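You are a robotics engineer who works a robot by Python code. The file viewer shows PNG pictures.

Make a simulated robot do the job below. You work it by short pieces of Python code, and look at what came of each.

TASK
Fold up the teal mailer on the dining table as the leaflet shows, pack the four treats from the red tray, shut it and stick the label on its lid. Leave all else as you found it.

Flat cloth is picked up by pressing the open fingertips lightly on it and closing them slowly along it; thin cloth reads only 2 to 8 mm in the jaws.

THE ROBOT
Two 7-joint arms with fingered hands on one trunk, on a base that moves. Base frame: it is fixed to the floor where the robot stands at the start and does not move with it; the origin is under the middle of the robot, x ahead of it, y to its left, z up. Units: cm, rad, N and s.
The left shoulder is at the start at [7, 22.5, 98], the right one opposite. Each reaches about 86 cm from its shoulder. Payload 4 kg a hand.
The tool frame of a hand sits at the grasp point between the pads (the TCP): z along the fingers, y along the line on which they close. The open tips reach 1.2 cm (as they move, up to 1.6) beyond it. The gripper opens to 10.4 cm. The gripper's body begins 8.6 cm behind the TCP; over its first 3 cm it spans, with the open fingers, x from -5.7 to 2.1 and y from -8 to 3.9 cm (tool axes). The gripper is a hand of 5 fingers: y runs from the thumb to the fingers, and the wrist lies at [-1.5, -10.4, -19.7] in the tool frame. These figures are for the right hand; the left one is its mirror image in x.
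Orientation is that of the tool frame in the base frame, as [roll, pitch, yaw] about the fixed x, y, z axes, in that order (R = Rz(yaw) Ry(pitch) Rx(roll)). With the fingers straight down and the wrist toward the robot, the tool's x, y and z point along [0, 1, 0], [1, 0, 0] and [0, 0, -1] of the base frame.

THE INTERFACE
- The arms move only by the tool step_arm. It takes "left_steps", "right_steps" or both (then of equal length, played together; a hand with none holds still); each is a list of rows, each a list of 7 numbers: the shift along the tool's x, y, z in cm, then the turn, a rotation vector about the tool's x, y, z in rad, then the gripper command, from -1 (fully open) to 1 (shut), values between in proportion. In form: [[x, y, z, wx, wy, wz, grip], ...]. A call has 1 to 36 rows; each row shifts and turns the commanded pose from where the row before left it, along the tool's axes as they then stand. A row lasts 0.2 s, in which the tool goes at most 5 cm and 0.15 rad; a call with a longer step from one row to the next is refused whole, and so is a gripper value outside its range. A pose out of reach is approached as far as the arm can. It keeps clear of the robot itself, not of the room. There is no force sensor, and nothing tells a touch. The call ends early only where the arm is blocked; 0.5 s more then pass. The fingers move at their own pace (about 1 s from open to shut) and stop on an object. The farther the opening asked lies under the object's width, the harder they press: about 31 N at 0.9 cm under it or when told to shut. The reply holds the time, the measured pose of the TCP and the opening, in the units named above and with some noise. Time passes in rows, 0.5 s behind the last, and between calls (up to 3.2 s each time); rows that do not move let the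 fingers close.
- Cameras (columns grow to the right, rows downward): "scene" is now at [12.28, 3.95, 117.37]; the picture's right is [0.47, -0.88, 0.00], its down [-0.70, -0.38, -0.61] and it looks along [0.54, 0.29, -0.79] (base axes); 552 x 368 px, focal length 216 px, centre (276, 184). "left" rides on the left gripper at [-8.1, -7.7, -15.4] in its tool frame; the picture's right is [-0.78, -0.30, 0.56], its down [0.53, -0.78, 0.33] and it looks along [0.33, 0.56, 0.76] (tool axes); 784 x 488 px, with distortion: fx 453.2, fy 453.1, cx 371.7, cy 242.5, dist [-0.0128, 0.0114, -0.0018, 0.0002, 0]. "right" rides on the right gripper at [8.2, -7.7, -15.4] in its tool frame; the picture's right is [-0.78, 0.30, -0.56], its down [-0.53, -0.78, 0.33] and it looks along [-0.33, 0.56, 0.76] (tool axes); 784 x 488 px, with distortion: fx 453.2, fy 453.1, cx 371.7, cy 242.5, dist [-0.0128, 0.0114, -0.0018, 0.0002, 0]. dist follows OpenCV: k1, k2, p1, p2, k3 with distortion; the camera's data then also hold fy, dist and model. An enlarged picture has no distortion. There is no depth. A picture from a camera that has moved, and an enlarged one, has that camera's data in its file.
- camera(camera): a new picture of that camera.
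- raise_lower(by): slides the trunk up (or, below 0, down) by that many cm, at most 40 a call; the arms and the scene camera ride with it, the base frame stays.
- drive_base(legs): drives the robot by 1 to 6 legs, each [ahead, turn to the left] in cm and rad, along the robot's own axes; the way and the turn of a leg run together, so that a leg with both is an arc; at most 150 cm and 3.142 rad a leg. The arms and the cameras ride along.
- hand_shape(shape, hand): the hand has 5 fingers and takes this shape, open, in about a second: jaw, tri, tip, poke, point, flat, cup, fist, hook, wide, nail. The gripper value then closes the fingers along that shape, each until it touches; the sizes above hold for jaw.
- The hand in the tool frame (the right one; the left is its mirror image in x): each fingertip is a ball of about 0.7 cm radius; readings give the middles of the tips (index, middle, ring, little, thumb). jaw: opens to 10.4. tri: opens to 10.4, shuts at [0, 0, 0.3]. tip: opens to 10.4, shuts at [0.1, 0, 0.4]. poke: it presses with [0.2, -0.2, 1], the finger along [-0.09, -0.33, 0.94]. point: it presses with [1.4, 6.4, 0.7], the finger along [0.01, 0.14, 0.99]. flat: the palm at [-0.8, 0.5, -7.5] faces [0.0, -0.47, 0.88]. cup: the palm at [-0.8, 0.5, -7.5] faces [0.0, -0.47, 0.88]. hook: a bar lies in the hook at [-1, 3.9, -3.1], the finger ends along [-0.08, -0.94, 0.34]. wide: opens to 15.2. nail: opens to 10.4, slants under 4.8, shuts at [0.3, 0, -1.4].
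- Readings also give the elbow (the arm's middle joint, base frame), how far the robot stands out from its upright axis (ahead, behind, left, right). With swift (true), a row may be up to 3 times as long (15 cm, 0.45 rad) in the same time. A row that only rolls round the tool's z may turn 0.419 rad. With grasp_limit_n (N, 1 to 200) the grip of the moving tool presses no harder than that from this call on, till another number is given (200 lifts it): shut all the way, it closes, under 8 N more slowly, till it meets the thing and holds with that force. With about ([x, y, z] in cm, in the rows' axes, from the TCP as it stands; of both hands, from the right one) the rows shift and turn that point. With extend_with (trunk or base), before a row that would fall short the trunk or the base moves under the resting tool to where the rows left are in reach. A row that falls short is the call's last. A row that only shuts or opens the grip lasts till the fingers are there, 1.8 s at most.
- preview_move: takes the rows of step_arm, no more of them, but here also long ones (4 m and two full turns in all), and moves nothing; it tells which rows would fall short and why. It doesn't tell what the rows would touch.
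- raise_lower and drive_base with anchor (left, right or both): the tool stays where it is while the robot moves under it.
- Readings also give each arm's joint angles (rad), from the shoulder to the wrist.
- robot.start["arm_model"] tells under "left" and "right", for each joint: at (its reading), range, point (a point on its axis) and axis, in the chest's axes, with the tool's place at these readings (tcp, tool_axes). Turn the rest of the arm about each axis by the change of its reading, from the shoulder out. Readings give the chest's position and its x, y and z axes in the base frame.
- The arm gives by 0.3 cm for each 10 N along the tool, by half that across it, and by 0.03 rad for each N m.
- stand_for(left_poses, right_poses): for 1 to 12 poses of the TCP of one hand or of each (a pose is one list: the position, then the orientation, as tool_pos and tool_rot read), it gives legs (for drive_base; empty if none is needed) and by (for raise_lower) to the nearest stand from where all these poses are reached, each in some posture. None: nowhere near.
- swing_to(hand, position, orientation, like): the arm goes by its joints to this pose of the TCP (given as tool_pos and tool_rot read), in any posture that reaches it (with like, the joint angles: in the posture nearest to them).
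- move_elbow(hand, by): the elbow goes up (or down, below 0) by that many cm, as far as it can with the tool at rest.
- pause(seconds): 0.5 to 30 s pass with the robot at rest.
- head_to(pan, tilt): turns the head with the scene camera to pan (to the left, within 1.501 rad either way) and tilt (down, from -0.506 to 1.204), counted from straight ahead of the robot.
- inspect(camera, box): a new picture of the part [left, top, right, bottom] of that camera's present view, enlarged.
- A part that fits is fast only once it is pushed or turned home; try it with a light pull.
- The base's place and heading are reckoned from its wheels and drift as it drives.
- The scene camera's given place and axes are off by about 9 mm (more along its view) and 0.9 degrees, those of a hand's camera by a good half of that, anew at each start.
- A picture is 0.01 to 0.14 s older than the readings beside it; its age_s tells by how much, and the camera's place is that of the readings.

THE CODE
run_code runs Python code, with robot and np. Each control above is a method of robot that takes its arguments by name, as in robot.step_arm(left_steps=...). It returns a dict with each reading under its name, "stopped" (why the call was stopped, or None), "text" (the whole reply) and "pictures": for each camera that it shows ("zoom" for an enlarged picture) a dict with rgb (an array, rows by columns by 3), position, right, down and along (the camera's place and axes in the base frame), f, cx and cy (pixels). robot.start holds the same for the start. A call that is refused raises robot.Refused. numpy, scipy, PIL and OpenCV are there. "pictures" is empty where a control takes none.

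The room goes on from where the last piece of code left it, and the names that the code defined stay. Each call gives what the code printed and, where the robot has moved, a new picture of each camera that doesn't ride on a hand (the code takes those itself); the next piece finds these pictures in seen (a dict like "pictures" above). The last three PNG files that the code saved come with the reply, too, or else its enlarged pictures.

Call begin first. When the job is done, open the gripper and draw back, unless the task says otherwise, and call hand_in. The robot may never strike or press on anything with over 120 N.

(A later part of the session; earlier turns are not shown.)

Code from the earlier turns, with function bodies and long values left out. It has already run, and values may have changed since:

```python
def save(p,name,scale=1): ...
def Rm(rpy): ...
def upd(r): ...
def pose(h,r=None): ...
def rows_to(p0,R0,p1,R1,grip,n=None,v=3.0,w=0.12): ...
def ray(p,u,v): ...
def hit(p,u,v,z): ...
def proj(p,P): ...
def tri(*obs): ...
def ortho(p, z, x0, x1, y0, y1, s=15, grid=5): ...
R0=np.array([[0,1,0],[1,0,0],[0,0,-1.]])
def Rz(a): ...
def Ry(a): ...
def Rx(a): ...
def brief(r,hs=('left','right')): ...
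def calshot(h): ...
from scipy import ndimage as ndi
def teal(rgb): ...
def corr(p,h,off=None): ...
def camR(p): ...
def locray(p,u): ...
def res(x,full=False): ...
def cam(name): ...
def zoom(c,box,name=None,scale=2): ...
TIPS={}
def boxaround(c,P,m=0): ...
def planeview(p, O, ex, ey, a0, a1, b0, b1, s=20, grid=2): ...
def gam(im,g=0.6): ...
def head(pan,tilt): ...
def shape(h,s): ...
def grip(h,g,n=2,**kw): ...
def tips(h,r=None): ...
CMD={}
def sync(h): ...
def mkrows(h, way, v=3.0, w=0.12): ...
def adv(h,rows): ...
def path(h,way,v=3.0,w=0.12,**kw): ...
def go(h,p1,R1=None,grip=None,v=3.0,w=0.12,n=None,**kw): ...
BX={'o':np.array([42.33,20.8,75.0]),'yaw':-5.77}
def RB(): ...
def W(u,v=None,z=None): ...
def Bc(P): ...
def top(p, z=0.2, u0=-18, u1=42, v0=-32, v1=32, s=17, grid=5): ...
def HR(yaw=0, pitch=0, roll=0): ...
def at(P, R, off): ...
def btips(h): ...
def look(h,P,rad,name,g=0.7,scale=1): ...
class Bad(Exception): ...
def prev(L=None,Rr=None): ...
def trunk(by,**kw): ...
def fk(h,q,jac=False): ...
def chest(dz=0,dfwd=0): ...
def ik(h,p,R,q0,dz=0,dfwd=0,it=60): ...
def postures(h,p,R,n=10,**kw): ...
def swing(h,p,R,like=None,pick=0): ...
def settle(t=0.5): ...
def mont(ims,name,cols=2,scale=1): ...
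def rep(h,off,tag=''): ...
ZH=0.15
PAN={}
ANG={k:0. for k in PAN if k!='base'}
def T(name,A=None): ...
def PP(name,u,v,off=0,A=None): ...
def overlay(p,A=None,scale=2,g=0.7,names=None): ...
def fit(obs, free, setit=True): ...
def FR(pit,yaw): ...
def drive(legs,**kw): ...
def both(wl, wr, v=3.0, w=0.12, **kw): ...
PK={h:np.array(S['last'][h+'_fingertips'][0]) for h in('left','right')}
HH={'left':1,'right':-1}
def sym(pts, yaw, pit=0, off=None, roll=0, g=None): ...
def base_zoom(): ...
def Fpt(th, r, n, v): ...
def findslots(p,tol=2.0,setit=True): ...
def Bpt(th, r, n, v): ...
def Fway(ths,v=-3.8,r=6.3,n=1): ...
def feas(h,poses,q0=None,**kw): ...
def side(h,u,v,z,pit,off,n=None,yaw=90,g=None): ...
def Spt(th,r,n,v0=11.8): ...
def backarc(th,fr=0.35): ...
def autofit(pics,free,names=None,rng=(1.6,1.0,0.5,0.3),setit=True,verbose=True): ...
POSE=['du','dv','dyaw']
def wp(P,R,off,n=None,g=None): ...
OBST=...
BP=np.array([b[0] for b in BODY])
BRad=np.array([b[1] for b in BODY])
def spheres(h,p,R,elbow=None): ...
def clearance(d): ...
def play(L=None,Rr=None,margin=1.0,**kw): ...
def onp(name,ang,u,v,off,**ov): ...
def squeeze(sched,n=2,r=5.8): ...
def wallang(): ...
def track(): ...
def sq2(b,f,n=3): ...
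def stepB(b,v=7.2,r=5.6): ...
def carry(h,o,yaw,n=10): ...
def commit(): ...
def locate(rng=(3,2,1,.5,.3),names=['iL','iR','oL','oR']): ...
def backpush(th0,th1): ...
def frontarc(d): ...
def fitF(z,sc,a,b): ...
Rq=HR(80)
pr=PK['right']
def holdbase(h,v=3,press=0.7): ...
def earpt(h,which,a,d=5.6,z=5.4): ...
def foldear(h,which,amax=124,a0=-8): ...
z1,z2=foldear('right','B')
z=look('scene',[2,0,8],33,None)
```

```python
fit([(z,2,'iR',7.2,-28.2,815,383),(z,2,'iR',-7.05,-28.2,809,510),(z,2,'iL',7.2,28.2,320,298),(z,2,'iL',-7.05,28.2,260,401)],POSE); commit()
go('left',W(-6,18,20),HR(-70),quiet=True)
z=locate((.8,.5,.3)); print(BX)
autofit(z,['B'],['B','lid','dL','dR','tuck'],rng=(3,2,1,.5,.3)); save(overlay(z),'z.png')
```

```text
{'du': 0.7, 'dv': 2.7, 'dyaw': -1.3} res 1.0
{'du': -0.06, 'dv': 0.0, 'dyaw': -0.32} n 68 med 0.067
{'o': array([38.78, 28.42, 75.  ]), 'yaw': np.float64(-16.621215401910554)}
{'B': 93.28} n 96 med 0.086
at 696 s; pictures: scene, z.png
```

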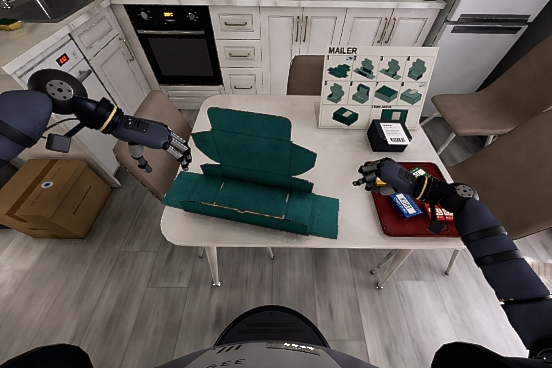

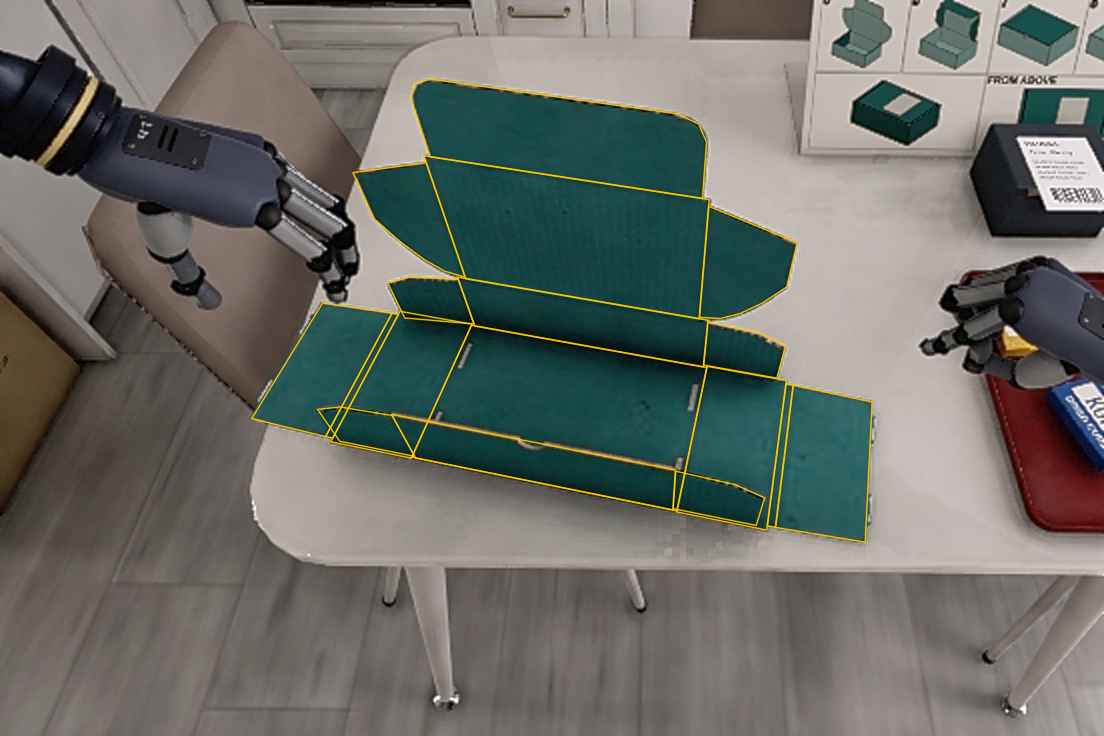

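```python
shape('right','jaw')
Rw=HR(0,1); PF=np.array(Fpt(89,5.2,0,0.5))
path('right',[(W(-6,-14,13),HR(35,10),0.1),(W(PF+[0,0,7]),Rw),(W(PF),Rw)],quiet=True)
path('right',[(None,None,0.6,2),(None,None,1,3)],grasp_limit_n=25,quiet=True); grip('right',1)
def relocate():
    z=look('scene',[2,0,8],33,None); best=None; B0=dict(BX)
    for dy in (0,-5,5,-10,10):
        BX.update(B0); BX['o']=W(Rz(dy)@[7.65,0,0]-[7.65,0,0]); BX['yaw']+=dy
        autofit(z,POSE,['iL','iR','oL','oR'],rng=(2.5,1.5,.8,.4),verbose=False)
        P=np.array([PP(k,a,b,0.1) for k in('iL','iR') for a in np.linspace(-6.7,6.9,8) for b in np.array([21,24,27.8])*(1 if k=='iL' else -1)])
        Q=np.array([PP(k,a,b*s_,0.1) for k,s_ in(('iL',1),('iR',-1)) for a,b in [(8,22),(8,25),(7.8,27.5),(-7.9,22),(-7.8,25),(-7.7,27.5),(0,28.8),(6.6,28.8),(-6.6,28.8)]])
        te=teal(z['rgb']); f=lambda P:ndi.map_coordinates(te,proj(z,W(P)).T[::-1],order=1)>0.2
        sc=f(P).mean()-f(Q).mean()
        if best is None or sc>best[0]: best=(sc,dict(BX))
        if sc>0.9: break
    BX.update(best[1]); print('score',round(best[0],2),BX['o'][:2],round(BX['yaw'],1)); return z
carry('right',[39,22.5],-4.3,n=12); z=relocate()
carry('right',[39,22.5],-4.0,n=6); z=relocate(); save(overlay(z),'z.png')
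```

```text
Traceback (most recent call last):
  File "code109", line 4, in <module>
    path('right',[(W(-6,-14,13),HR(35,10),0.1),(W(PF+[0,0,7]),Rw),(W(PF),Rw)],quiet=True)
    ~~~~^^^^^^^^^^^^^^^^^^^^^^^^^^^^^^^^^^^^^^^^^^^^^^^^^^^^^^^^^^^^^^^^^^^^^^^^^^^^^^^^^
  File "code18", line 48, in path
    return play(L=rows,**kw) if h=='left' else play(Rr=rows,**kw)
                                               ~~~~^^^^^^^^^^^^^^
  File "code82", line 38, in play
    return _play(L=L,Rr=Rr,**kw)
  File "code27", line 16, in play
    if e: raise Bad('preview (chunk %d): %s'%(i,e))
          ^^^^^^^^^^^^^^^^^^^^^^^^^^^^^^^^^^^^^^^^^
Bad: preview (chunk 0): ["right hand would fall short: row 14 (row 14: the arm would meet the robot's body; short by 1.7 cm and 0.07 rad; another posture of the arm reaches the last pose; with extend_with the robot looks for a place from which the rows are in reach)"]
at 697 s; pictures: scene
```

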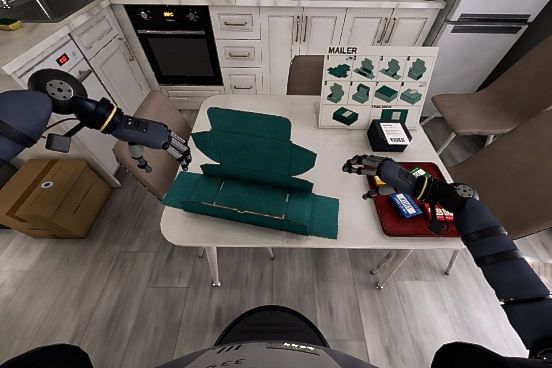

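```python
Rw=HR(0,1); PF=np.array(Fpt(89,5.2,0,-0.5))
path('left',[(W(-7,10,14),HR(-30,5),0.1),(W(PF+[0,0,7]),Rw),(W(PF),Rw)],quiet=True)
path('left',[(None,None,0.6,2),(None,None,1,3)],grasp_limit_n=25,quiet=True); grip('left',1)
def relocate():
    z=look('scene',[2,0,8],33,None); best=None; B0=dict(BX)
    for dy in (0,-5,5,-10,10):
        BX.update(B0); BX['o']=W(Rz(dy)@[7.65,0,0]-[7.65,0,0]); BX['yaw']+=dy
        autofit(z,POSE,['iL','iR','oL','oR'],rng=(2.5,1.5,.8,.4),verbose=False)
        P=np.array([PP(k,a,b,0.1) for k in('iL','iR') for a in np.linspace(-6.7,6.9,8) for b in np.array([21,24,27.8])*(1 if k=='iL' else -1)])
        Q=np.array([PP(k,a,b*s_,0.1) for k,s_ in(('iL',1),('iR',-1)) for a,b in [(8,22),(8,25),(7.8,27.5),(-7.9,22),(-7.8,25),(-7.7,27.5),(0,28.8),(6.6,28.8),(-6.6,28.8)]])
        te=teal(z['rgb']); f=lambda P:ndi.map_coordinates(te,proj(z,W(P)).T[::-1],order=1)>0.2
        sc=f(P).mean()-f(Q).mean()
        if best is None or sc>best[0]: best=(sc,dict(BX))
        if sc>0.9: break
    BX.update(best[1]); print('score',round(best[0],2),BX['o'][:2],round(BX['yaw'],1)); return z
carry('left',[39,22.5],-7,n=12); z=relocate(); save(overlay(z),'z.png')
```

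```text
l [-7.66 -0.5   5.29] err [ 0.08  0.   -0.06] rot [ 0. -0.  0.] w 0.01 t 707.5
score 0.71 [38.46 23.4 ] 2.1
at 708 s; pictures: scene, z.png
```

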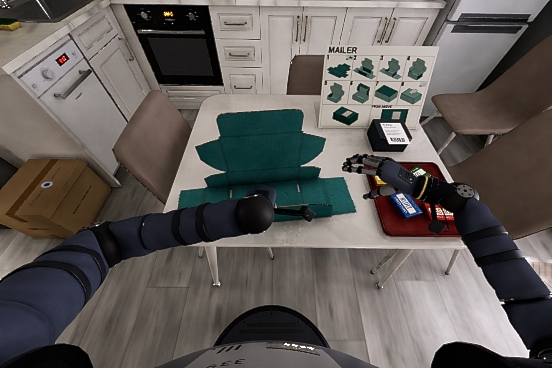

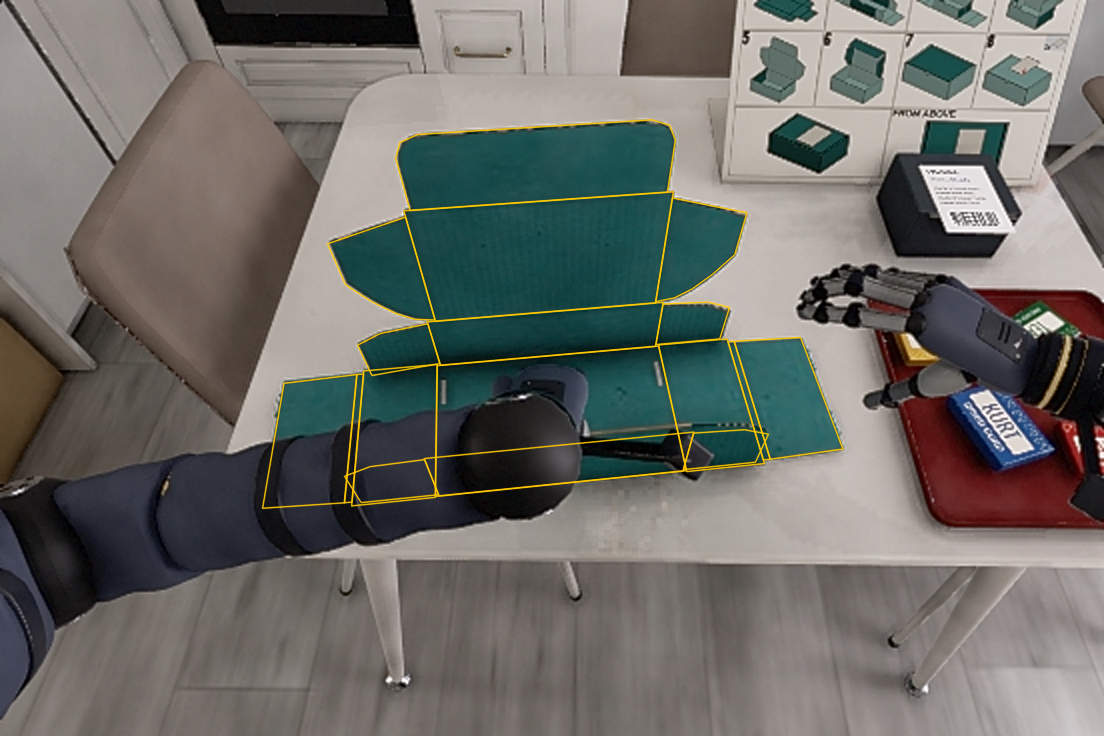

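```python
carry('left',[39,22.5],-4.8,n=6); z=relocate()
grip('left',0.1); path('left',[(CMD['left'][0]+[0,0,7],None),(W(-4,22,14),HR(-50,0))],quiet=True); shape('right','poke')
z=locate((1,.5,.3)); autofit(z,['B'],['B','lid','dL','dR','tuck'],rng=(2,1,.5,.3)); print(BX)
z=look('scene',[0,0,4],20,None); save(overlay(z),'z.png')
```

```text
l [-7.2  -0.16  5.33] err [ 0.02  0.03 -0.02] rot [ 0.2 -0.3 -0. ] w 0.01 t 712.0
score 0.77 [39.03 22.48] -5.0
{'du': 0.1, 'dv': 0.01, 'dyaw': -0.58} n 88 med 0.057
{'B': 93.93} n 98 med 0.1
{'o': array([39.13, 22.48, 75.  ]), 'yaw': np.float64(-5.542240651050451)}
at 722 s; pictures: scene, z.png
```

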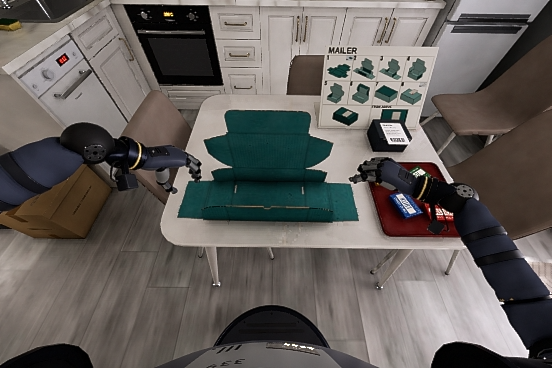

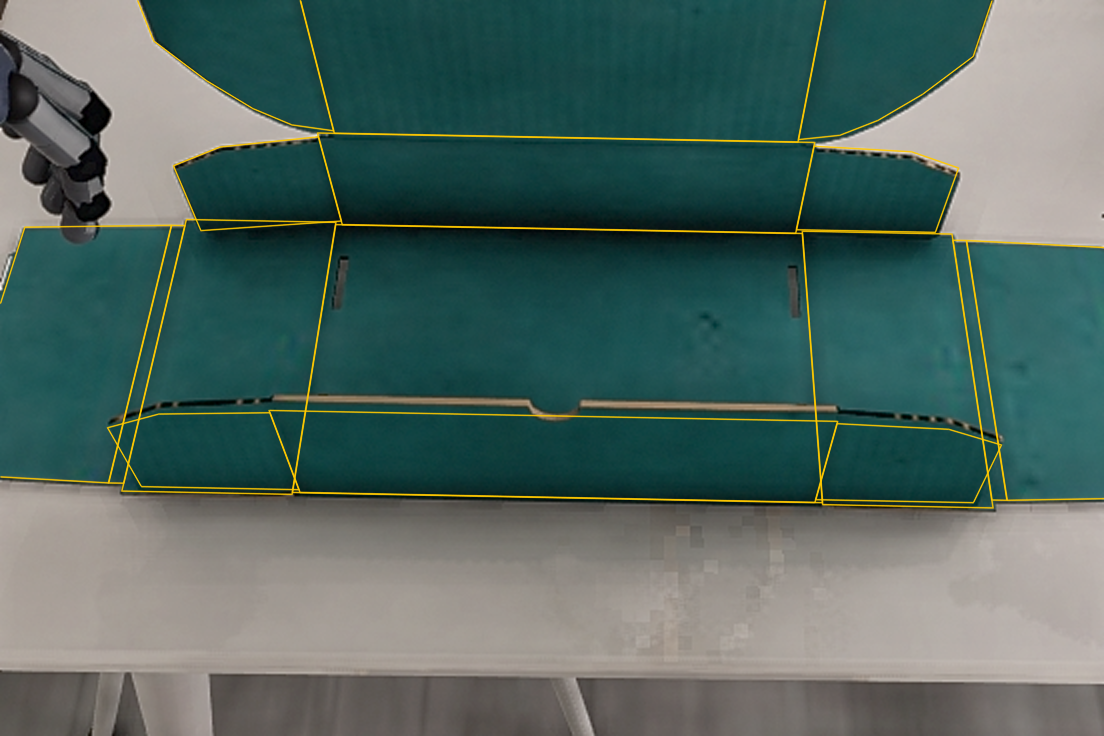

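```python
holdbase('left',v=3.5,press=0.5)
Rq=HR(80)
path('right',[wp([-4.5,-20,13],Rq,pr),wp([-4.5,-9,12],Rq,pr),wp(Fpt(106,6.6,-0.87,-9),Rq,pr)]+[wp(Fpt(t,6.6,-0.87,-9),Rq,pr,1) for t in (94,85,76,69,64)],quiet=True); settle(1.5)
path('right',[wp(Fpt(100,6.6,-0.87,-9),Rq,pr,3),wp([-5,-10,12],Rq,pr),wp([-4,-18,24],HR(70,10),pr)],quiet=True)
Rq=HR(65,20)
path('right',[wp(np.array(Bpt(106,29,-0.87,-7.5))+[0,-3,3],Rq,pr),wp(Bpt(100,29,-0.87,-7.5),Rq,pr)]+[wp(Bpt(t,29,-0.87,-7.5),Rq,pr,1) for t in np.linspace(96,66,8)],quiet=True); settle(1.5)
path('right',[wp(Bpt(t,29,-0.87,-7.5),Rq,pr,1) for t in np.linspace(70,100,7)]+[wp([0,-26,26],Rq,pr)],quiet=True); settle(1)
z=locate((1,.5,.3)); ANG.update(B=86,F=86); autofit(z,['B'],['B','lid','dR','tuck','eBR'],rng=(3,2,1,.5,.3))
z=look('scene',[0,0,4],20,None); save(overlay(z),'z.png')
```

```text
{'du': -0.02, 'dv': 0.01, 'dyaw': -0.03} n 87 med 0.071
{'B': 80.12} n 80 med 0.109
at 744 s; pictures: scene, z.png
```

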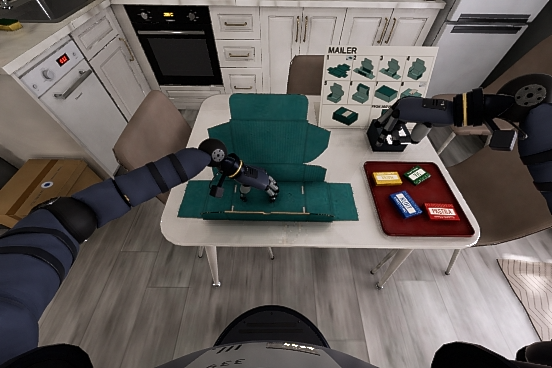

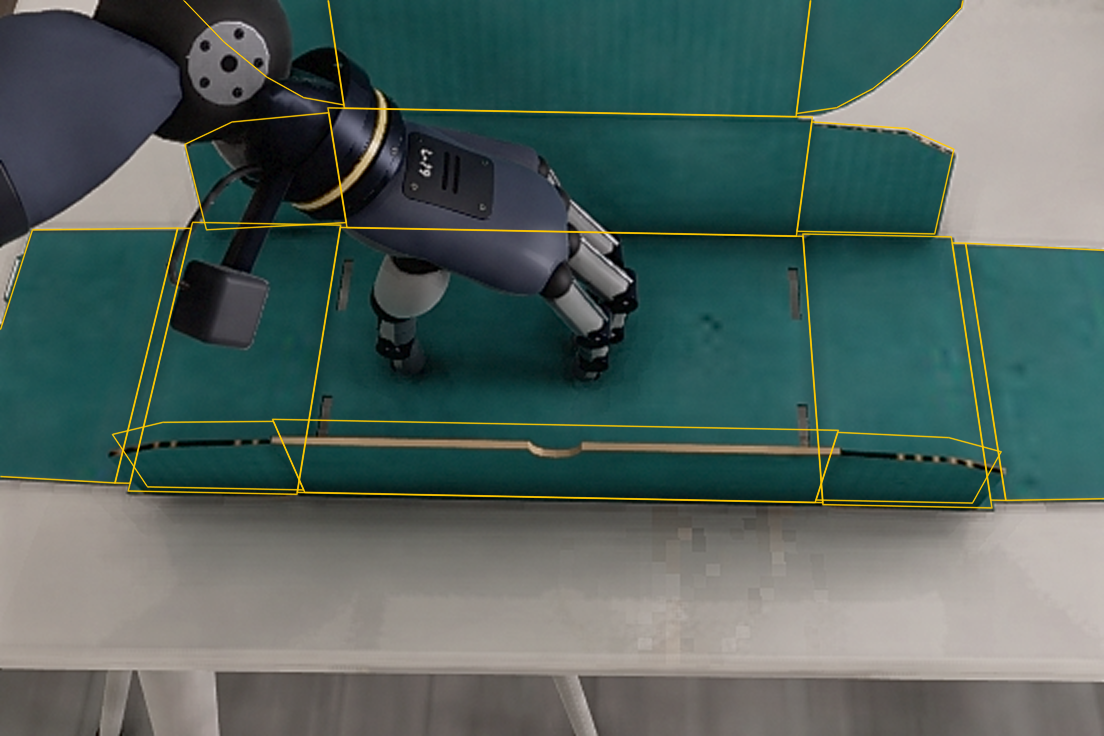

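```python
fitF(z,2,(272,439),(840,452))
MCP={'i':(0.6,3.2,-7.8),'m':(-1.1,3.4,-8),'r':(-2.7,3.1,-8.2),'l':(-4.2,2.6,-8.4),'t':(1,-2.8,-9.5)}
CURL={'m':[(-1.0,3.3,-3.1),(-0.85,0.4,-3.1),(-0.8,-0.35,-4.7)],'r':[(-2.6,2.9,-3.7),(-2.55,0.1,-3.8),(-2.5,-.7,-5.5)],'l':[(-3.95,2.2,-4.7),(-3.7,-0.1,-4.7),(-3.6,-.8,-6.1)]}
JO={'i':[(0.6,4.7,-3),(0.6,5.5,-0.6),(0.6,5.8,0.33)],'m':[(-1.1,6.2,-4.1),(-1.1,6.4,-1.1),(-1.1,5.9,0.36)],'r':[(-2.8,5.7,-4.2),(-2.8,6.2,-1.5),(-2.8,5.95,0)],'l':[(-4.3,4.6,-5.2),(-4.3,5.4,-3.2),(-4.35,5.7,-1.9)],'t':[(0.5,-4.1,-4.7),(0.2,-5.4,-1.4),(0,-5.9,0.2)]}
JC={'i':[(0.6,2.7,-3),(0.6,2.0,-0.5),(.6,1.1,.36)],'m':[(-1.1,3.9,-3.1),(-1.1,2.3,-0.7),(-1.1,1.1,0.33)],'r':[(-2.7,3.3,-3.6),(-2.7,2.1,-1.2),(-2.7,1.2,0)],'l':[(-4.2,2.2,-4.6),(-4.2,1.7,-2.5),(-4.25,1.4,-1.2)],'t':[(0.4,-3.2,-4.8),(0.1,-2.0,-1.4),(0,-1.18,0.34)]}
def fingers(sh,g):
    if sh in('jaw','tip','tri'):
        t=(g+1)/1.85; F={k:np.array(JO[k])*(1-t)+np.array(JC[k])*t for k in JO}
        if sh=='tip': F.update(CURL); F['i']=F['i']-np.outer([.3,.5,.6],[1,0,0])
        if sh=='tri': F.update(r=CURL['r'],l=CURL['l'])
    elif sh=='poke': F=dict(CURL,i=[(0.35,1.65,-3.1),(0.25,0.75,-0.75),(0.2,0,0.3)],t=[(0.8,-4.7,-4.9),(0.65,-2.1,-2.3),(0.58,-0.24,-4.16)])
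    elif sh=='point': F=dict(CURL,i=[(1.0,5.7,-3.2),(1.3,6.4,-0.9),(1.4,6.3,0)],t=[(1.5,-1.8,-4.5),(1.7,1.2,-2.2),(1.8,3.1,-2.7)])
    elif sh=='nail': F=dict(CURL,i=[(0.4,5.4,-3.75),(0.3,4.1,-1.55),(0.25,2.5,-1.45)],t=[(0.5,-4.6,-5),(0.25,-5.1,-1.75),(0.15,-2.6,-1.5)])
    elif sh=='flat':
        F={k:[np.array(MCP[k])+(TIPS['flat',-1][j]-MCP[k])*t for t in(.53,.83,1)] for j,k in enumerate('imrl')}; F['t']=[(2.6,1.3,-6.7),(3.6,4.2,-5.3),(4.13,5.62,-4.65)]
    P=[];r=[];nm=[]
    for k,J in F.items():
        J=np.vstack([MCP[k],J]); rad=[1.5,1.1,0.82,0.72] if k=='t' else [1.0,0.8,0.72,0.72]
        for j,m in enumerate((4,3,2)):
            for t in np.arange(m)/m: P.append(J[j]*(1-t)+J[j+1]*t); r.append(rad[j]*(1-t)+rad[j+1]*t); nm.append(k+'%.1f'%(j+t))
        P.append(J[3]); r.append(0.72); nm.append(k+'tip')
    return np.vstack([P,BP]),np.r_[r,BRad],nm+['palm']*12+['tbase','flange','wrist','cam','bracket']
def paneldist(P,k,A):
    R,t=T(k,A); Q=(P-t)@R; poly=np.array(PAN[k][3]); q=Q[:,:2]; a=poly; b=np.roll(poly,-1,0); e=b-a
    tt=np.clip(((q[:,None]-a)*e).sum(2)/(e*e).sum(1),0,1); d=np.linalg.norm(q[:,None]-(a+tt[...,None]*e),axis=2).min(1)
    cr=e[:,0]*(q[:,None,1]-a[:,1])-e[:,1]*(q[:,None,0]-a[:,0]); d[(cr>=0).all(1)|(cr<=0).all(1)]=0
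    return np.hypot(d,np.maximum(0,np.abs(Q[:,2]-ZH)-0.13))
def touch(h,sh,g,p,R,A=None,thr=0.25):
    A=A or ANG; P,r,nm=fingers(sh,g); P=Bc(p+(P*[-HH[h],1,1])@R.T); out=[]
    for k in PAN:
        d=paneldist(P,k,A)-r; seen_=set()
        for i in np.argsort(d):
            if d[i]>thr: break
            key=nm[i][0] if len(nm[i])==4 and nm[i] not in('palm',) else nm[i]
            if key in seen_: continue
            seen_.add(key); out.append('%s:%s %.1f'%(k,nm[i],d[i]))
    z=P[:,2]-r
    if z.min()<thr: out.append('table:%s %.1f'%(nm[z.argmin()],z.min()))
    return out
def earway(h,which,a,wall):
    s=HH[h]; nm='e'+which+h[0].upper(); A=dict(ANG,**{which:wall,nm:max(a,0)})
    r=np.interp(a,[35,80],[2.6,5.2]); u=-7.65-r if which=='F' else 7.75+r
    P=PP(nm,u,s*(11.8+5.7),-0.87,dict(A,**{nm:a}))
    yaw=np.interp(a,[20,90,124],[25,60,80]) if which=='F' else np.interp(a,[0,60,124],[70,60,60])
    return wp(P,HR(-s*yaw,45),PK[h],1),A
for which in 'FB':
    for a in (-10,0,20,40,60,80,100,124):
        w,A=earway('right',which,a,np.interp(a,[0,30,90,124],[80,85,83,78]))
        if which=='B': A['eFR']=90
        print(which,a,Bc(w[0]+w[1]@pr),touch('right','poke',-1,w[0],w[1],A))
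```

```text
{'F': 79.1} res 1.5
F -10 [ -9.92 -17.26   2.39] ['eFR:m1.0 0.1']
F 0 [ -8.96 -17.5    2.56] ['eFR:m1.3 -0.2', 'eFR:i2.0 -0.0']
F 20 [ -6.83 -17.45   2.86] ['eFR:itip -0.0']
F 40 [ -4.93 -16.73   3.3 ] ['eFR:itip -0.0']
F 60 [ -3.6  -15.4    4.64] ['eFR:itip -0.0']
F 80 [ -2.83 -13.65   5.95] ['eFR:itip -0.0']
F 100 [ -2.71 -11.67   6.14] ['eFR:itip -0.0']
F 124 [-3.63 -9.33  6.32] ['eFR:itip -0.0']
B -10 [ 10.02 -17.26   2.39] ['eBR:i1.0 -0.3']
B 0 [  9.06 -17.5    2.56] ['eBR:i1.3 -0.8', 'eBR:m1.7 -0.0']
B 20 [  6.93 -17.45   2.86] ['eBR:i1.0 -0.7']
B 40 [  5.03 -16.73   3.3 ] ['eBR:i1.3 -0.1']
B 60 [  3.7  -15.4    4.64] ['eBR:i2.0 -0.0']
B 80 [  2.93 -13.65   5.95] ['eBR:itip -0.0']
B 100 [  2.81 -11.67   6.14] ['eBR:itip -0.0']
B 124 [ 3.73 -9.33  6.32] ['eBR:itip -0.0']
at 744 s; pictures: none, as the robot has not moved
```

```python
def earway(h,which,a,wall=None):
    wall=wall or np.interp(a,[0,30,90,124],[ANG[which],ANG[which]+5,ANG[which]+3,ANG[which]-2])
    s=HH[h]; nm='e'+which+h[0].upper(); A=dict(ANG,**{which:wall,nm:max(a,0)})
    r=np.interp(a,[35,80],[2.6,4.9]); u=-7.65-r if which=='F' else 7.75+r
    P=PP(nm,u,s*(11.8+5.6),-0.87,dict(A,**{nm:a}))
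    yaw=np.interp(a,[20,90,124],[25,60,80]) if which=='F' else np.interp(a,[0,40,90,124],[88,72,60,60])
    pit=45 if which=='F' else np.interp(a,[0,60],[35,45])
    return wp(P,HR(-s*yaw,pit),PK[h],1),A
for a in (-10,0,20,40,60,80,100,124):
    w,A=earway('right','B',a); A['eFR']=90; print(a,touch('right','poke',-1,w[0],w[1],A))
w0=earway('right','F',-14)[0]
path('right',[wp([-6,-24,13],HR(45,30),pr),(w0[0]+[0,0,7]+RB()@[-1,-1.5,0],w0[1]),w0[:2]],quiet=True)
path('right',[earway('right','F',a)[0] for a in (-6,2,10,18,26,34,43,52,60)])
z=locate((1,.5,.3)); z=look('scene',[-3,-12,4],13,None); save(overlay(z,earway('right','F',60)[1]),'z.png')
```

```text
-10 ['eBR:i1.0 0.1']
0 ['eBR:i1.0 -0.8']
20 ['eBR:i1.0 -0.5']
40 ['eBR:i1.3 -0.1']
60 ['eBR:itip -0.0']
80 ['eBR:itip -0.0']
100 ['eBR:itip -0.0']
124 ['eBR:itip -0.0']
r [ -3.74 -15.68   4.84] err [-0.02 -0.06  0.08] rot [ 0.  -0.2  0.1] w 0.02 t 749.6
{'du': -0.04, 'dv': -0.0, 'dyaw': -0.12} n 69 med 0.074
at 750 s; pictures: scene, z.png
```

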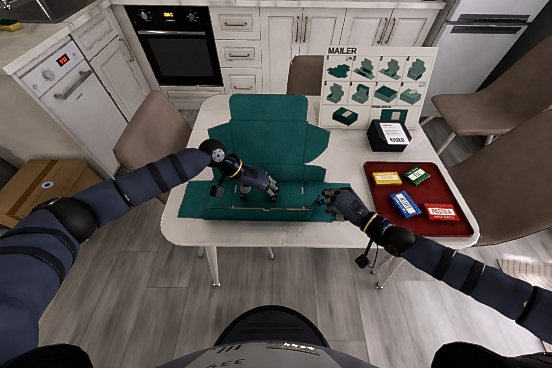

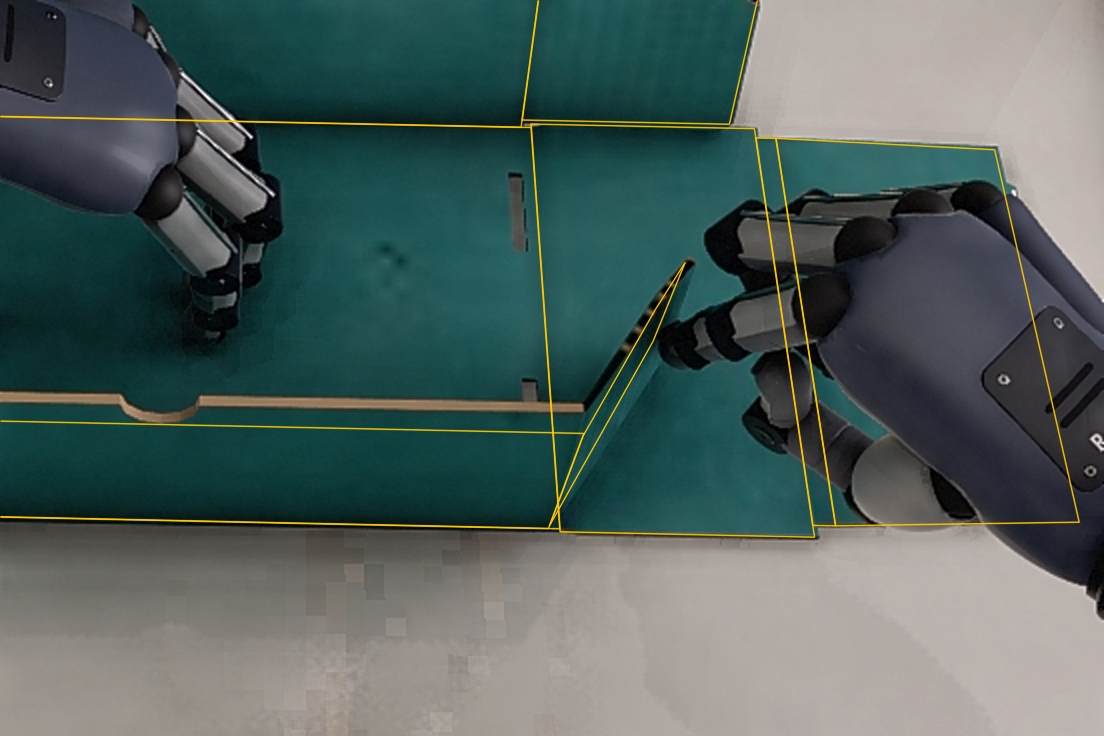

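```python
def ear_end(h,which,amax=120,hold=1,frm=60):
    s=HH[h]
    path(h,[earway(h,which,a)[0] for a in np.linspace(frm+10,amax,7)],quiet=True); settle(hold)
    z1=look('scene',[0,s*11,4],12,None); A1=earway(h,which,amax)[1]
    w=earway(h,which,66)[0]
    path(h,[earway(h,which,a)[0] for a in (106,92,78,66)]+[(w[0]+RB()@[0,s*4,2],w[1]),wp([-3,s*24,11],HR(-s*60,35),PK[h])],quiet=True); settle(1)
    z2=look('scene',[0,s*11,4],12,None); return z1,A1,z2
z1,A1,z2=ear_end('right','F'); ANG['eFR']=88; ANG['F']=84
mont([overlay(z1,A1,1.5),overlay(z2,None,1.5)],'z.png')
```

```text
at 756 s; pictures: scene, z.png
```

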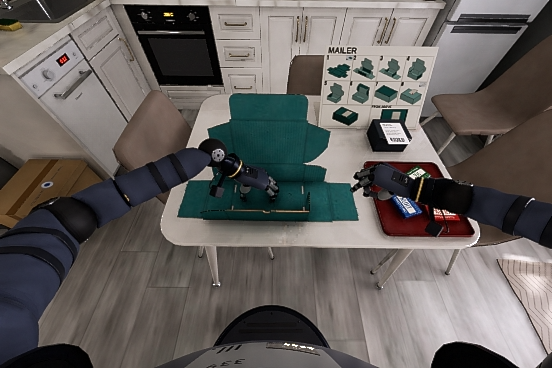

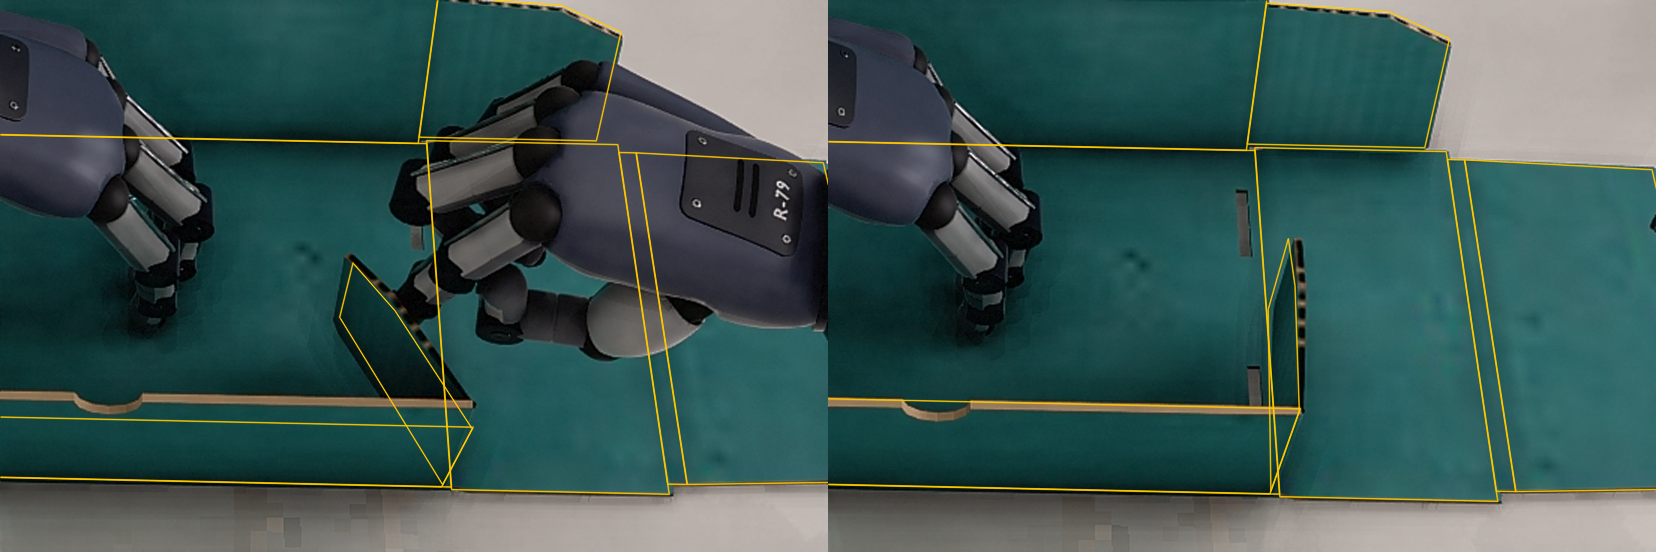

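```python
ANG.update(eFR=85,F=84.5)
def earway(h,which,a,wall=None):
    wall=wall or np.interp(a,[0,30,90,124],[ANG[which],min(88,ANG[which]+6),min(88,ANG[which]+6),min(86,ANG[which]+3)])
    s=HH[h]; nm='e'+which+h[0].upper(); A=dict(ANG,**{which:wall,nm:max(a,0)})
    r=np.interp(a,[35,80],[2.6,4.9]); u=-7.65-r if which=='F' else 7.75+r
    P=PP(nm,u,s*(11.8+5.7),-0.87,dict(A,**{nm:a}))
    yaw=np.interp(a,[20,90,124],[25,60,80]) if which=='F' else np.interp(a,[0,40,90,124],[84,72,60,60])
    pit=45 if which=='F' else np.interp(a,[0,60],[37,45])
    rl=0 if which=='F' else np.interp(a,[0,25,55],[18,12,0])
    return wp(P,RB()@Ry(rl)@RB().T@HR(-s*yaw,pit),PK[h],1),A
for a in (-10,0,20,40,60,80,100,124):
    w,A=earway('right','B',a); print(a,touch('right','poke',-1,w[0],w[1],A))
def ear_start(h,which):
    s=HH[h]; w0=earway(h,which,-14)[0]
    if which=='B': way=[(w0[0]+RB()@[-4,s*6.5,6],HR(-s*65,30)),(w0[0]+RB()@[0.5,s*5,2],RB()@Ry(8)@RB().T@HR(-s*72,30)),(w0[0]+RB()@[0.5,0,0],w0[1])]
    else: way=[wp([-6,s*24,13],HR(-s*45,30),PK[h]),(w0[0]+[0,0,7]+RB()@[-1,s*1.5,0],w0[1]),w0[:2]]
    path(h,way,quiet=True)
    path(h,[earway(h,which,a)[0] for a in (-6,2,10,18,26,34,43,52,60)],quiet=True)
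    locate((1,.5,.3)); z=look('scene',[0,s*12,4],13,None); save(overlay(z,earway(h,which,60)[1]),'z.png')
ear_start('right','B')
```

```text
-10 []
0 ['eBR:itip 0.0']
20 ['eBR:itip 0.0']
40 ['eBR:itip 0.0']
60 ['eBR:itip -0.0']
80 ['eBR:itip -0.0']
100 ['eBR:itip -0.0']
124 ['eBR:itip -0.0']
Traceback (most recent call last):
  File "code116", line 21, in <module>
    ear_start('right','B')
    ~~~~~~~~~^^^^^^^^^^^^^
  File "code116", line 18, in ear_start
    path(h,way,quiet=True)
    ~~~~^^^^^^^^^^^^^^^^^^
  File "code18", line 48, in path
    return play(L=rows,**kw) if h=='left' else play(Rr=rows,**kw)
                                               ~~~~^^^^^^^^^^^^^^
  File "code82", line 37, in play
    if bad: raise Bad('clearance %s'%bad)
            ^^^^^^^^^^^^^^^^^^^^^^^^^^^^^
Bad: clearance {'r-disp': (0.8, 9, 14)}
at 756 s; pictures: none, as the robot has not moved
```

```python
go('right',np.array([42,-22,98.]),Rz(10)@Ry(-15)@R0,quiet=True)
def lookw(h,P,rad):
    P=np.array(P,float); return zoom(h,boxaround(h,[P+np.array(d)*rad for d in [(1,0,0),(-1,0,0),(0,1,0),(0,-1,0),(0,0,1),(0,0,-1)]]))
zr=cam('right'); save(gam(zr['rgb']),'r.png',1.3)
go('right',np.array([33,-12,95.]),Rz(40)@Ry(-15)@R0,quiet=True)
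zs=lookw('scene',[60,-26,80],10); save(gam(zs['rgb']),'z.png',1.5)
```

```text
at 762 s; pictures: scene, r.png, z.png
```

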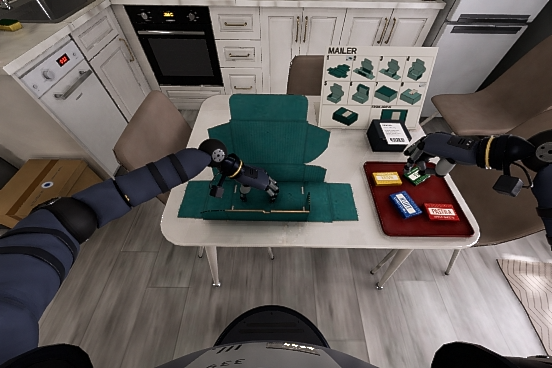

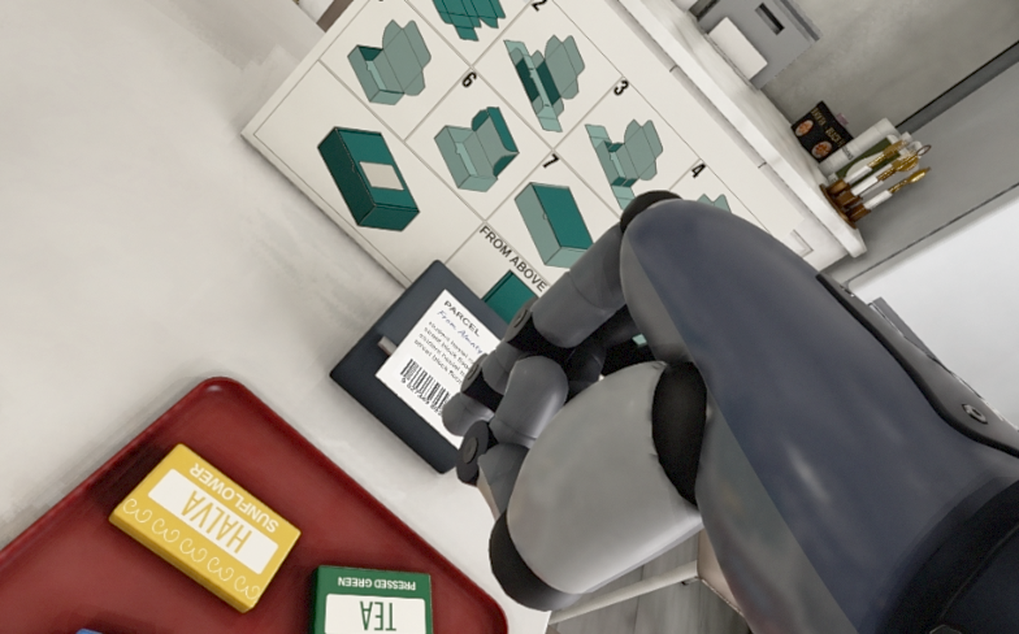

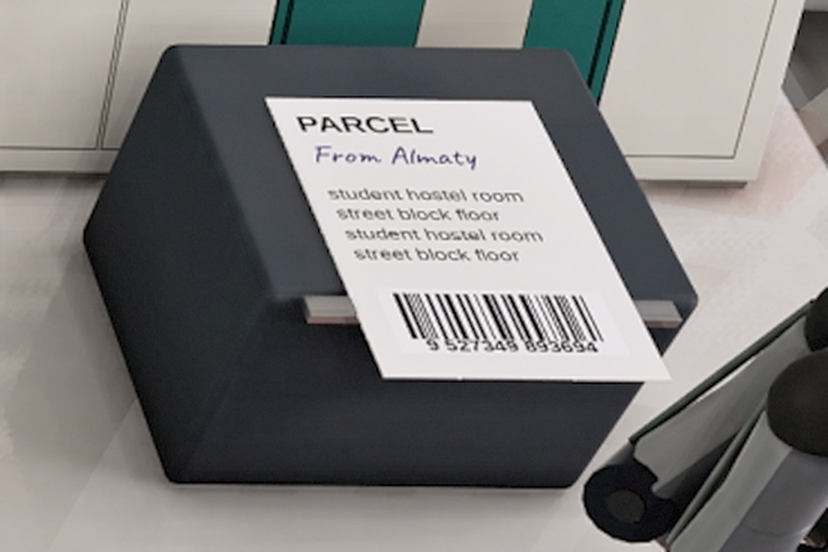

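```python
for nm,a,b in [('lab far-left',(445,289),(265,97)),('lab near-left',(376,375),(384,378)),('disp top far-left',(437,260),(170,46)),('disp foot near-left',(331,376),(168,481))]:
    print(nm,tri((zr,a[0]/1.3,a[1]/1.3),(zs,b[0]/1.5,b[1]/1.5)))
zl=tri((zr,376/1.3,375/1.3),(zs,384/1.5,378/1.5))[0][2]
print([hit(zs,a/1.5,b/1.5,zl) for a,b in [(265,97),(532,101),(670,380),(384,378),(275,298),(697,303)]])
```

```text
lab far-left (array([ 65.55, -22.22,  82.87]), [0.03272292312776138, 0.03272292312773915])
lab near-left (array([ 54.22, -21.25,  82.79]), [0.008679231307045752, 0.00867923130703967])
disp top far-left (array([ 68.27, -20.49,  82.58]), [0.08956358254389771, 0.08956358254387517])
disp foot near-left (array([ 58.16, -19.72,  75.1 ]), [0.0048833048671762525, 0.004883304867185047])
[array([ 65.7 , -22.31,  82.79]), array([ 65.  , -29.94,  82.79]), array([ 53.6 , -28.79,  82.79]), array([ 54.21, -21.25,  82.79]), array([ 57.43, -19.5 ,  82.79]), array([ 56.44, -30.85,  82.79])]
at 762 s; pictures: none, as the robot has not moved
```

```python
OBST['disp']=([56.6,-32.5,75],[69,-19.3,83]); OBST['label']=([53.5,-29,82.3],[57,-21.2,83.3])
go('right',at([-3,-24,11],HR(60,35),pr),HR(60,35),quiet=True)
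ear_start('right','B')
```

```text
Traceback (most recent call last):
  File "code116", line 18, in ear_start
    path(h,way,quiet=True)
    ~~~~^^^^^^^^^^^^^^^^^^
  File "code18", line 48, in path
    return play(L=rows,**kw) if h=='left' else play(Rr=rows,**kw)
                                               ~~~~^^^^^^^^^^^^^^
  File "code82", line 38, in play
    return _play(L=L,Rr=Rr,**kw)
  File "code27", line 16, in play
    if e: raise Bad('preview (chunk %d): %s'%(i,e))
          ^^^^^^^^^^^^^^^^^^^^^^^^^^^^^^^^^^^^^^^^^
Bad: preview (chunk 0): ['right hand would fall short: row 10 (row 10: the arm is stretched; short by 1.4 cm and 0.07 rad; the last pose is in reach with the trunk moved by -5.0 cm; with extend_with the robot looks for a place from which the rows are in reach)']
at 764 s; pictures: scene
```

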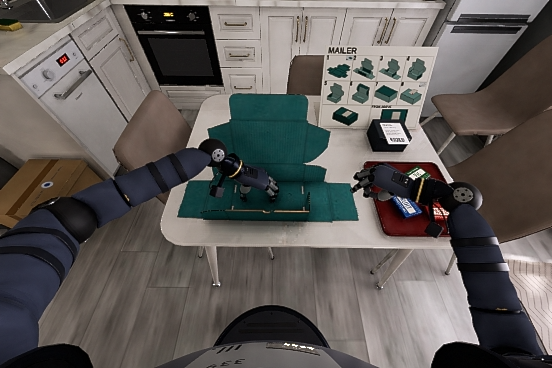

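```python
go('left',CMD['left'][0]+[0,0,2.5],quiet=True)
drive([[6,0]],anchor='both'); head(0,1.0); z=locate((1.5,1,.5,.3))
go('left',W(-0.8,3.5,3),HR(-88),quiet=True); go('left',W(-0.8,3.5,0.5),v=0.8,quiet=True)
ear_start('right','B')
```

```text
[-6.26, 24.9, -0.072] None
{'du': -0.04, 'dv': 0.1, 'dyaw': 0.23} n 93 med 0.067
{'du': 0.05, 'dv': -0.0, 'dyaw': -0.02} n 74 med 0.049
at 775 s; pictures: scene, z.png
```

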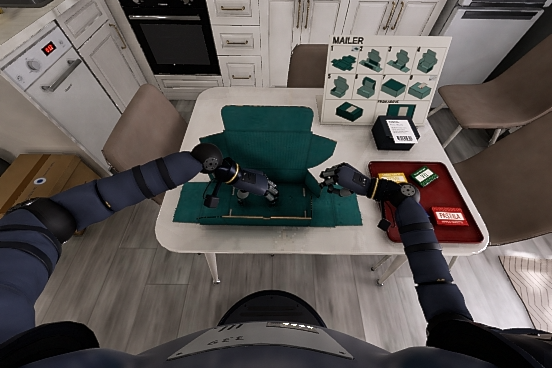

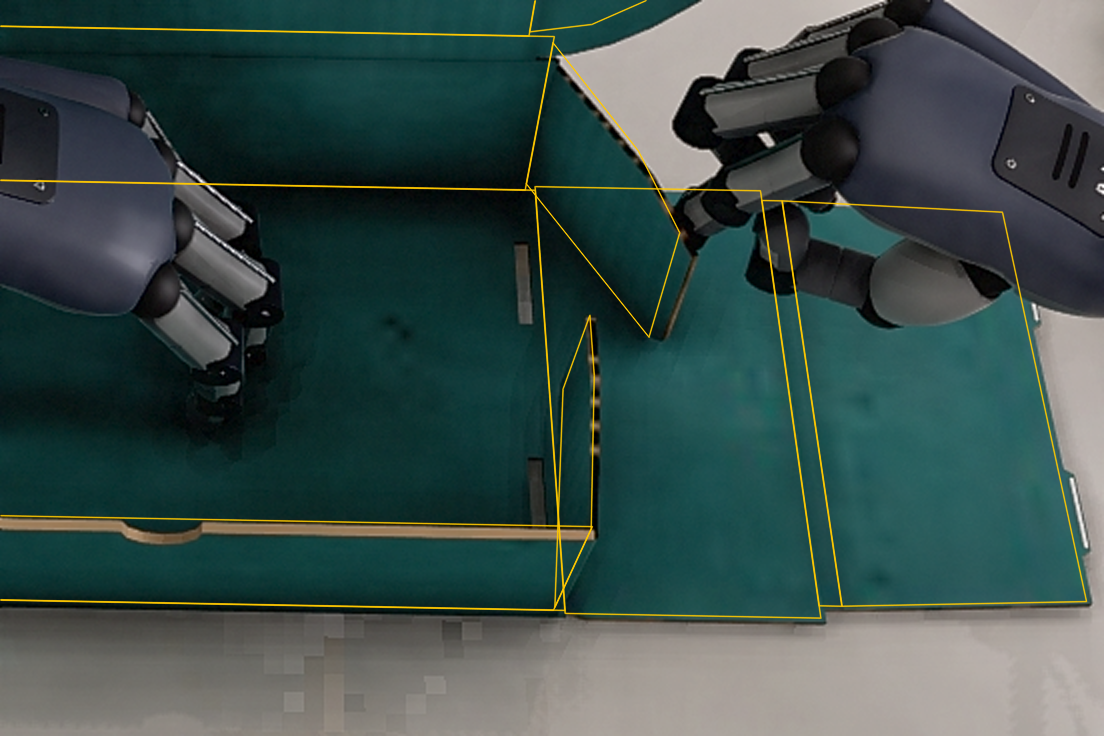

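```python
ANG['B']=84
z1,A1,z2=ear_end('right','B',amax=121); ANG['eBR']=85
locate((1,.5,.3))
mont([overlay(z1,A1,1.5),overlay(z2,None,1.5)],'z.png')
```

```text
{'du': -0.06, 'dv': 0.02, 'dyaw': -0.04} n 95 med 0.067
at 782 s; pictures: scene, z.png
```

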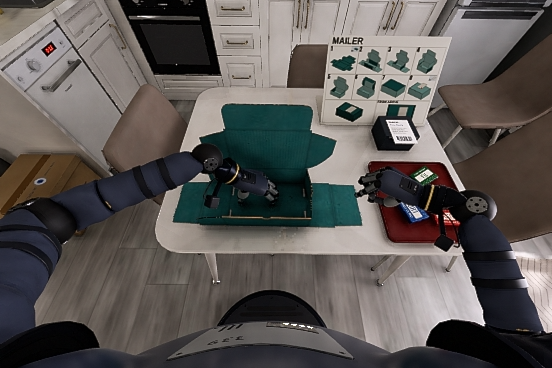

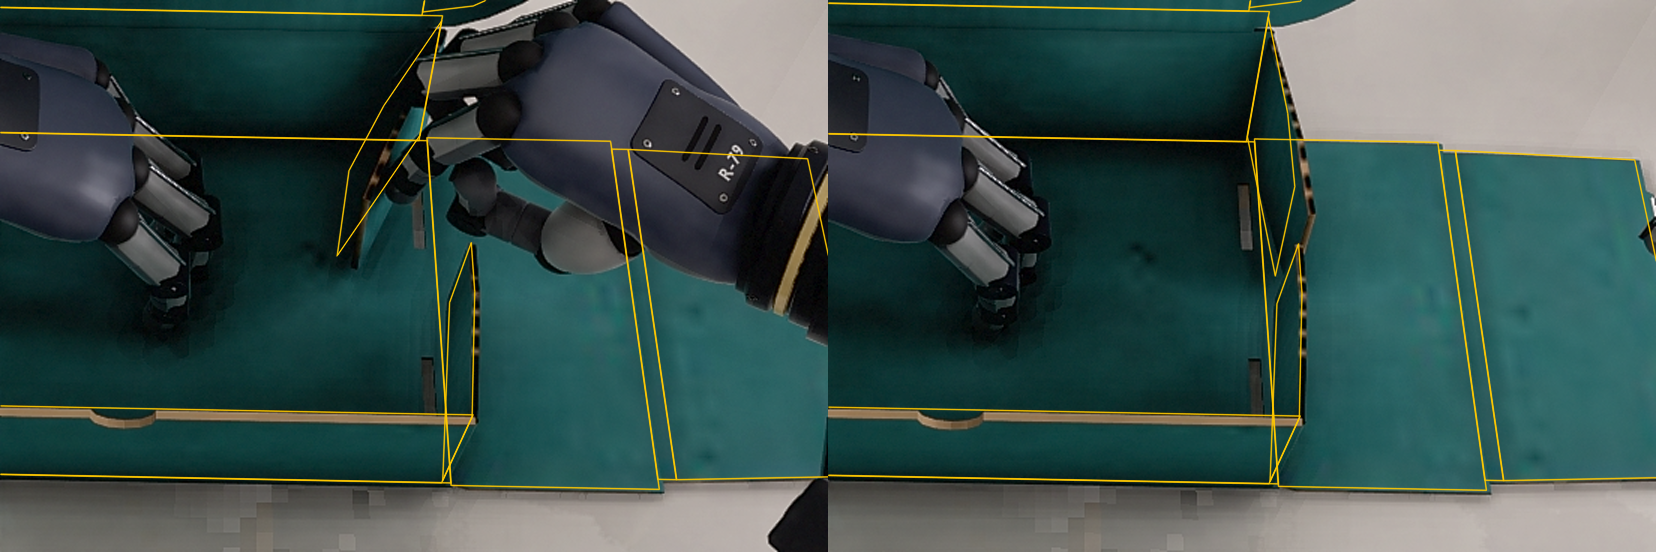

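```python
ANG['B']=88; ANG['F']=83
w=earway('right','B',62)[0]
path('right',[(w[0]+RB()@[0,-4,2],w[1]),w[:2]],quiet=True)
z1,A1,z2=ear_end('right','B',amax=129); ANG['eBR']=87; ANG['B']=89
mont([overlay(z1,A1,1.5),overlay(z2,None,1.5)],'z.png')
```

```text
at 790 s; pictures: scene, z.png
```

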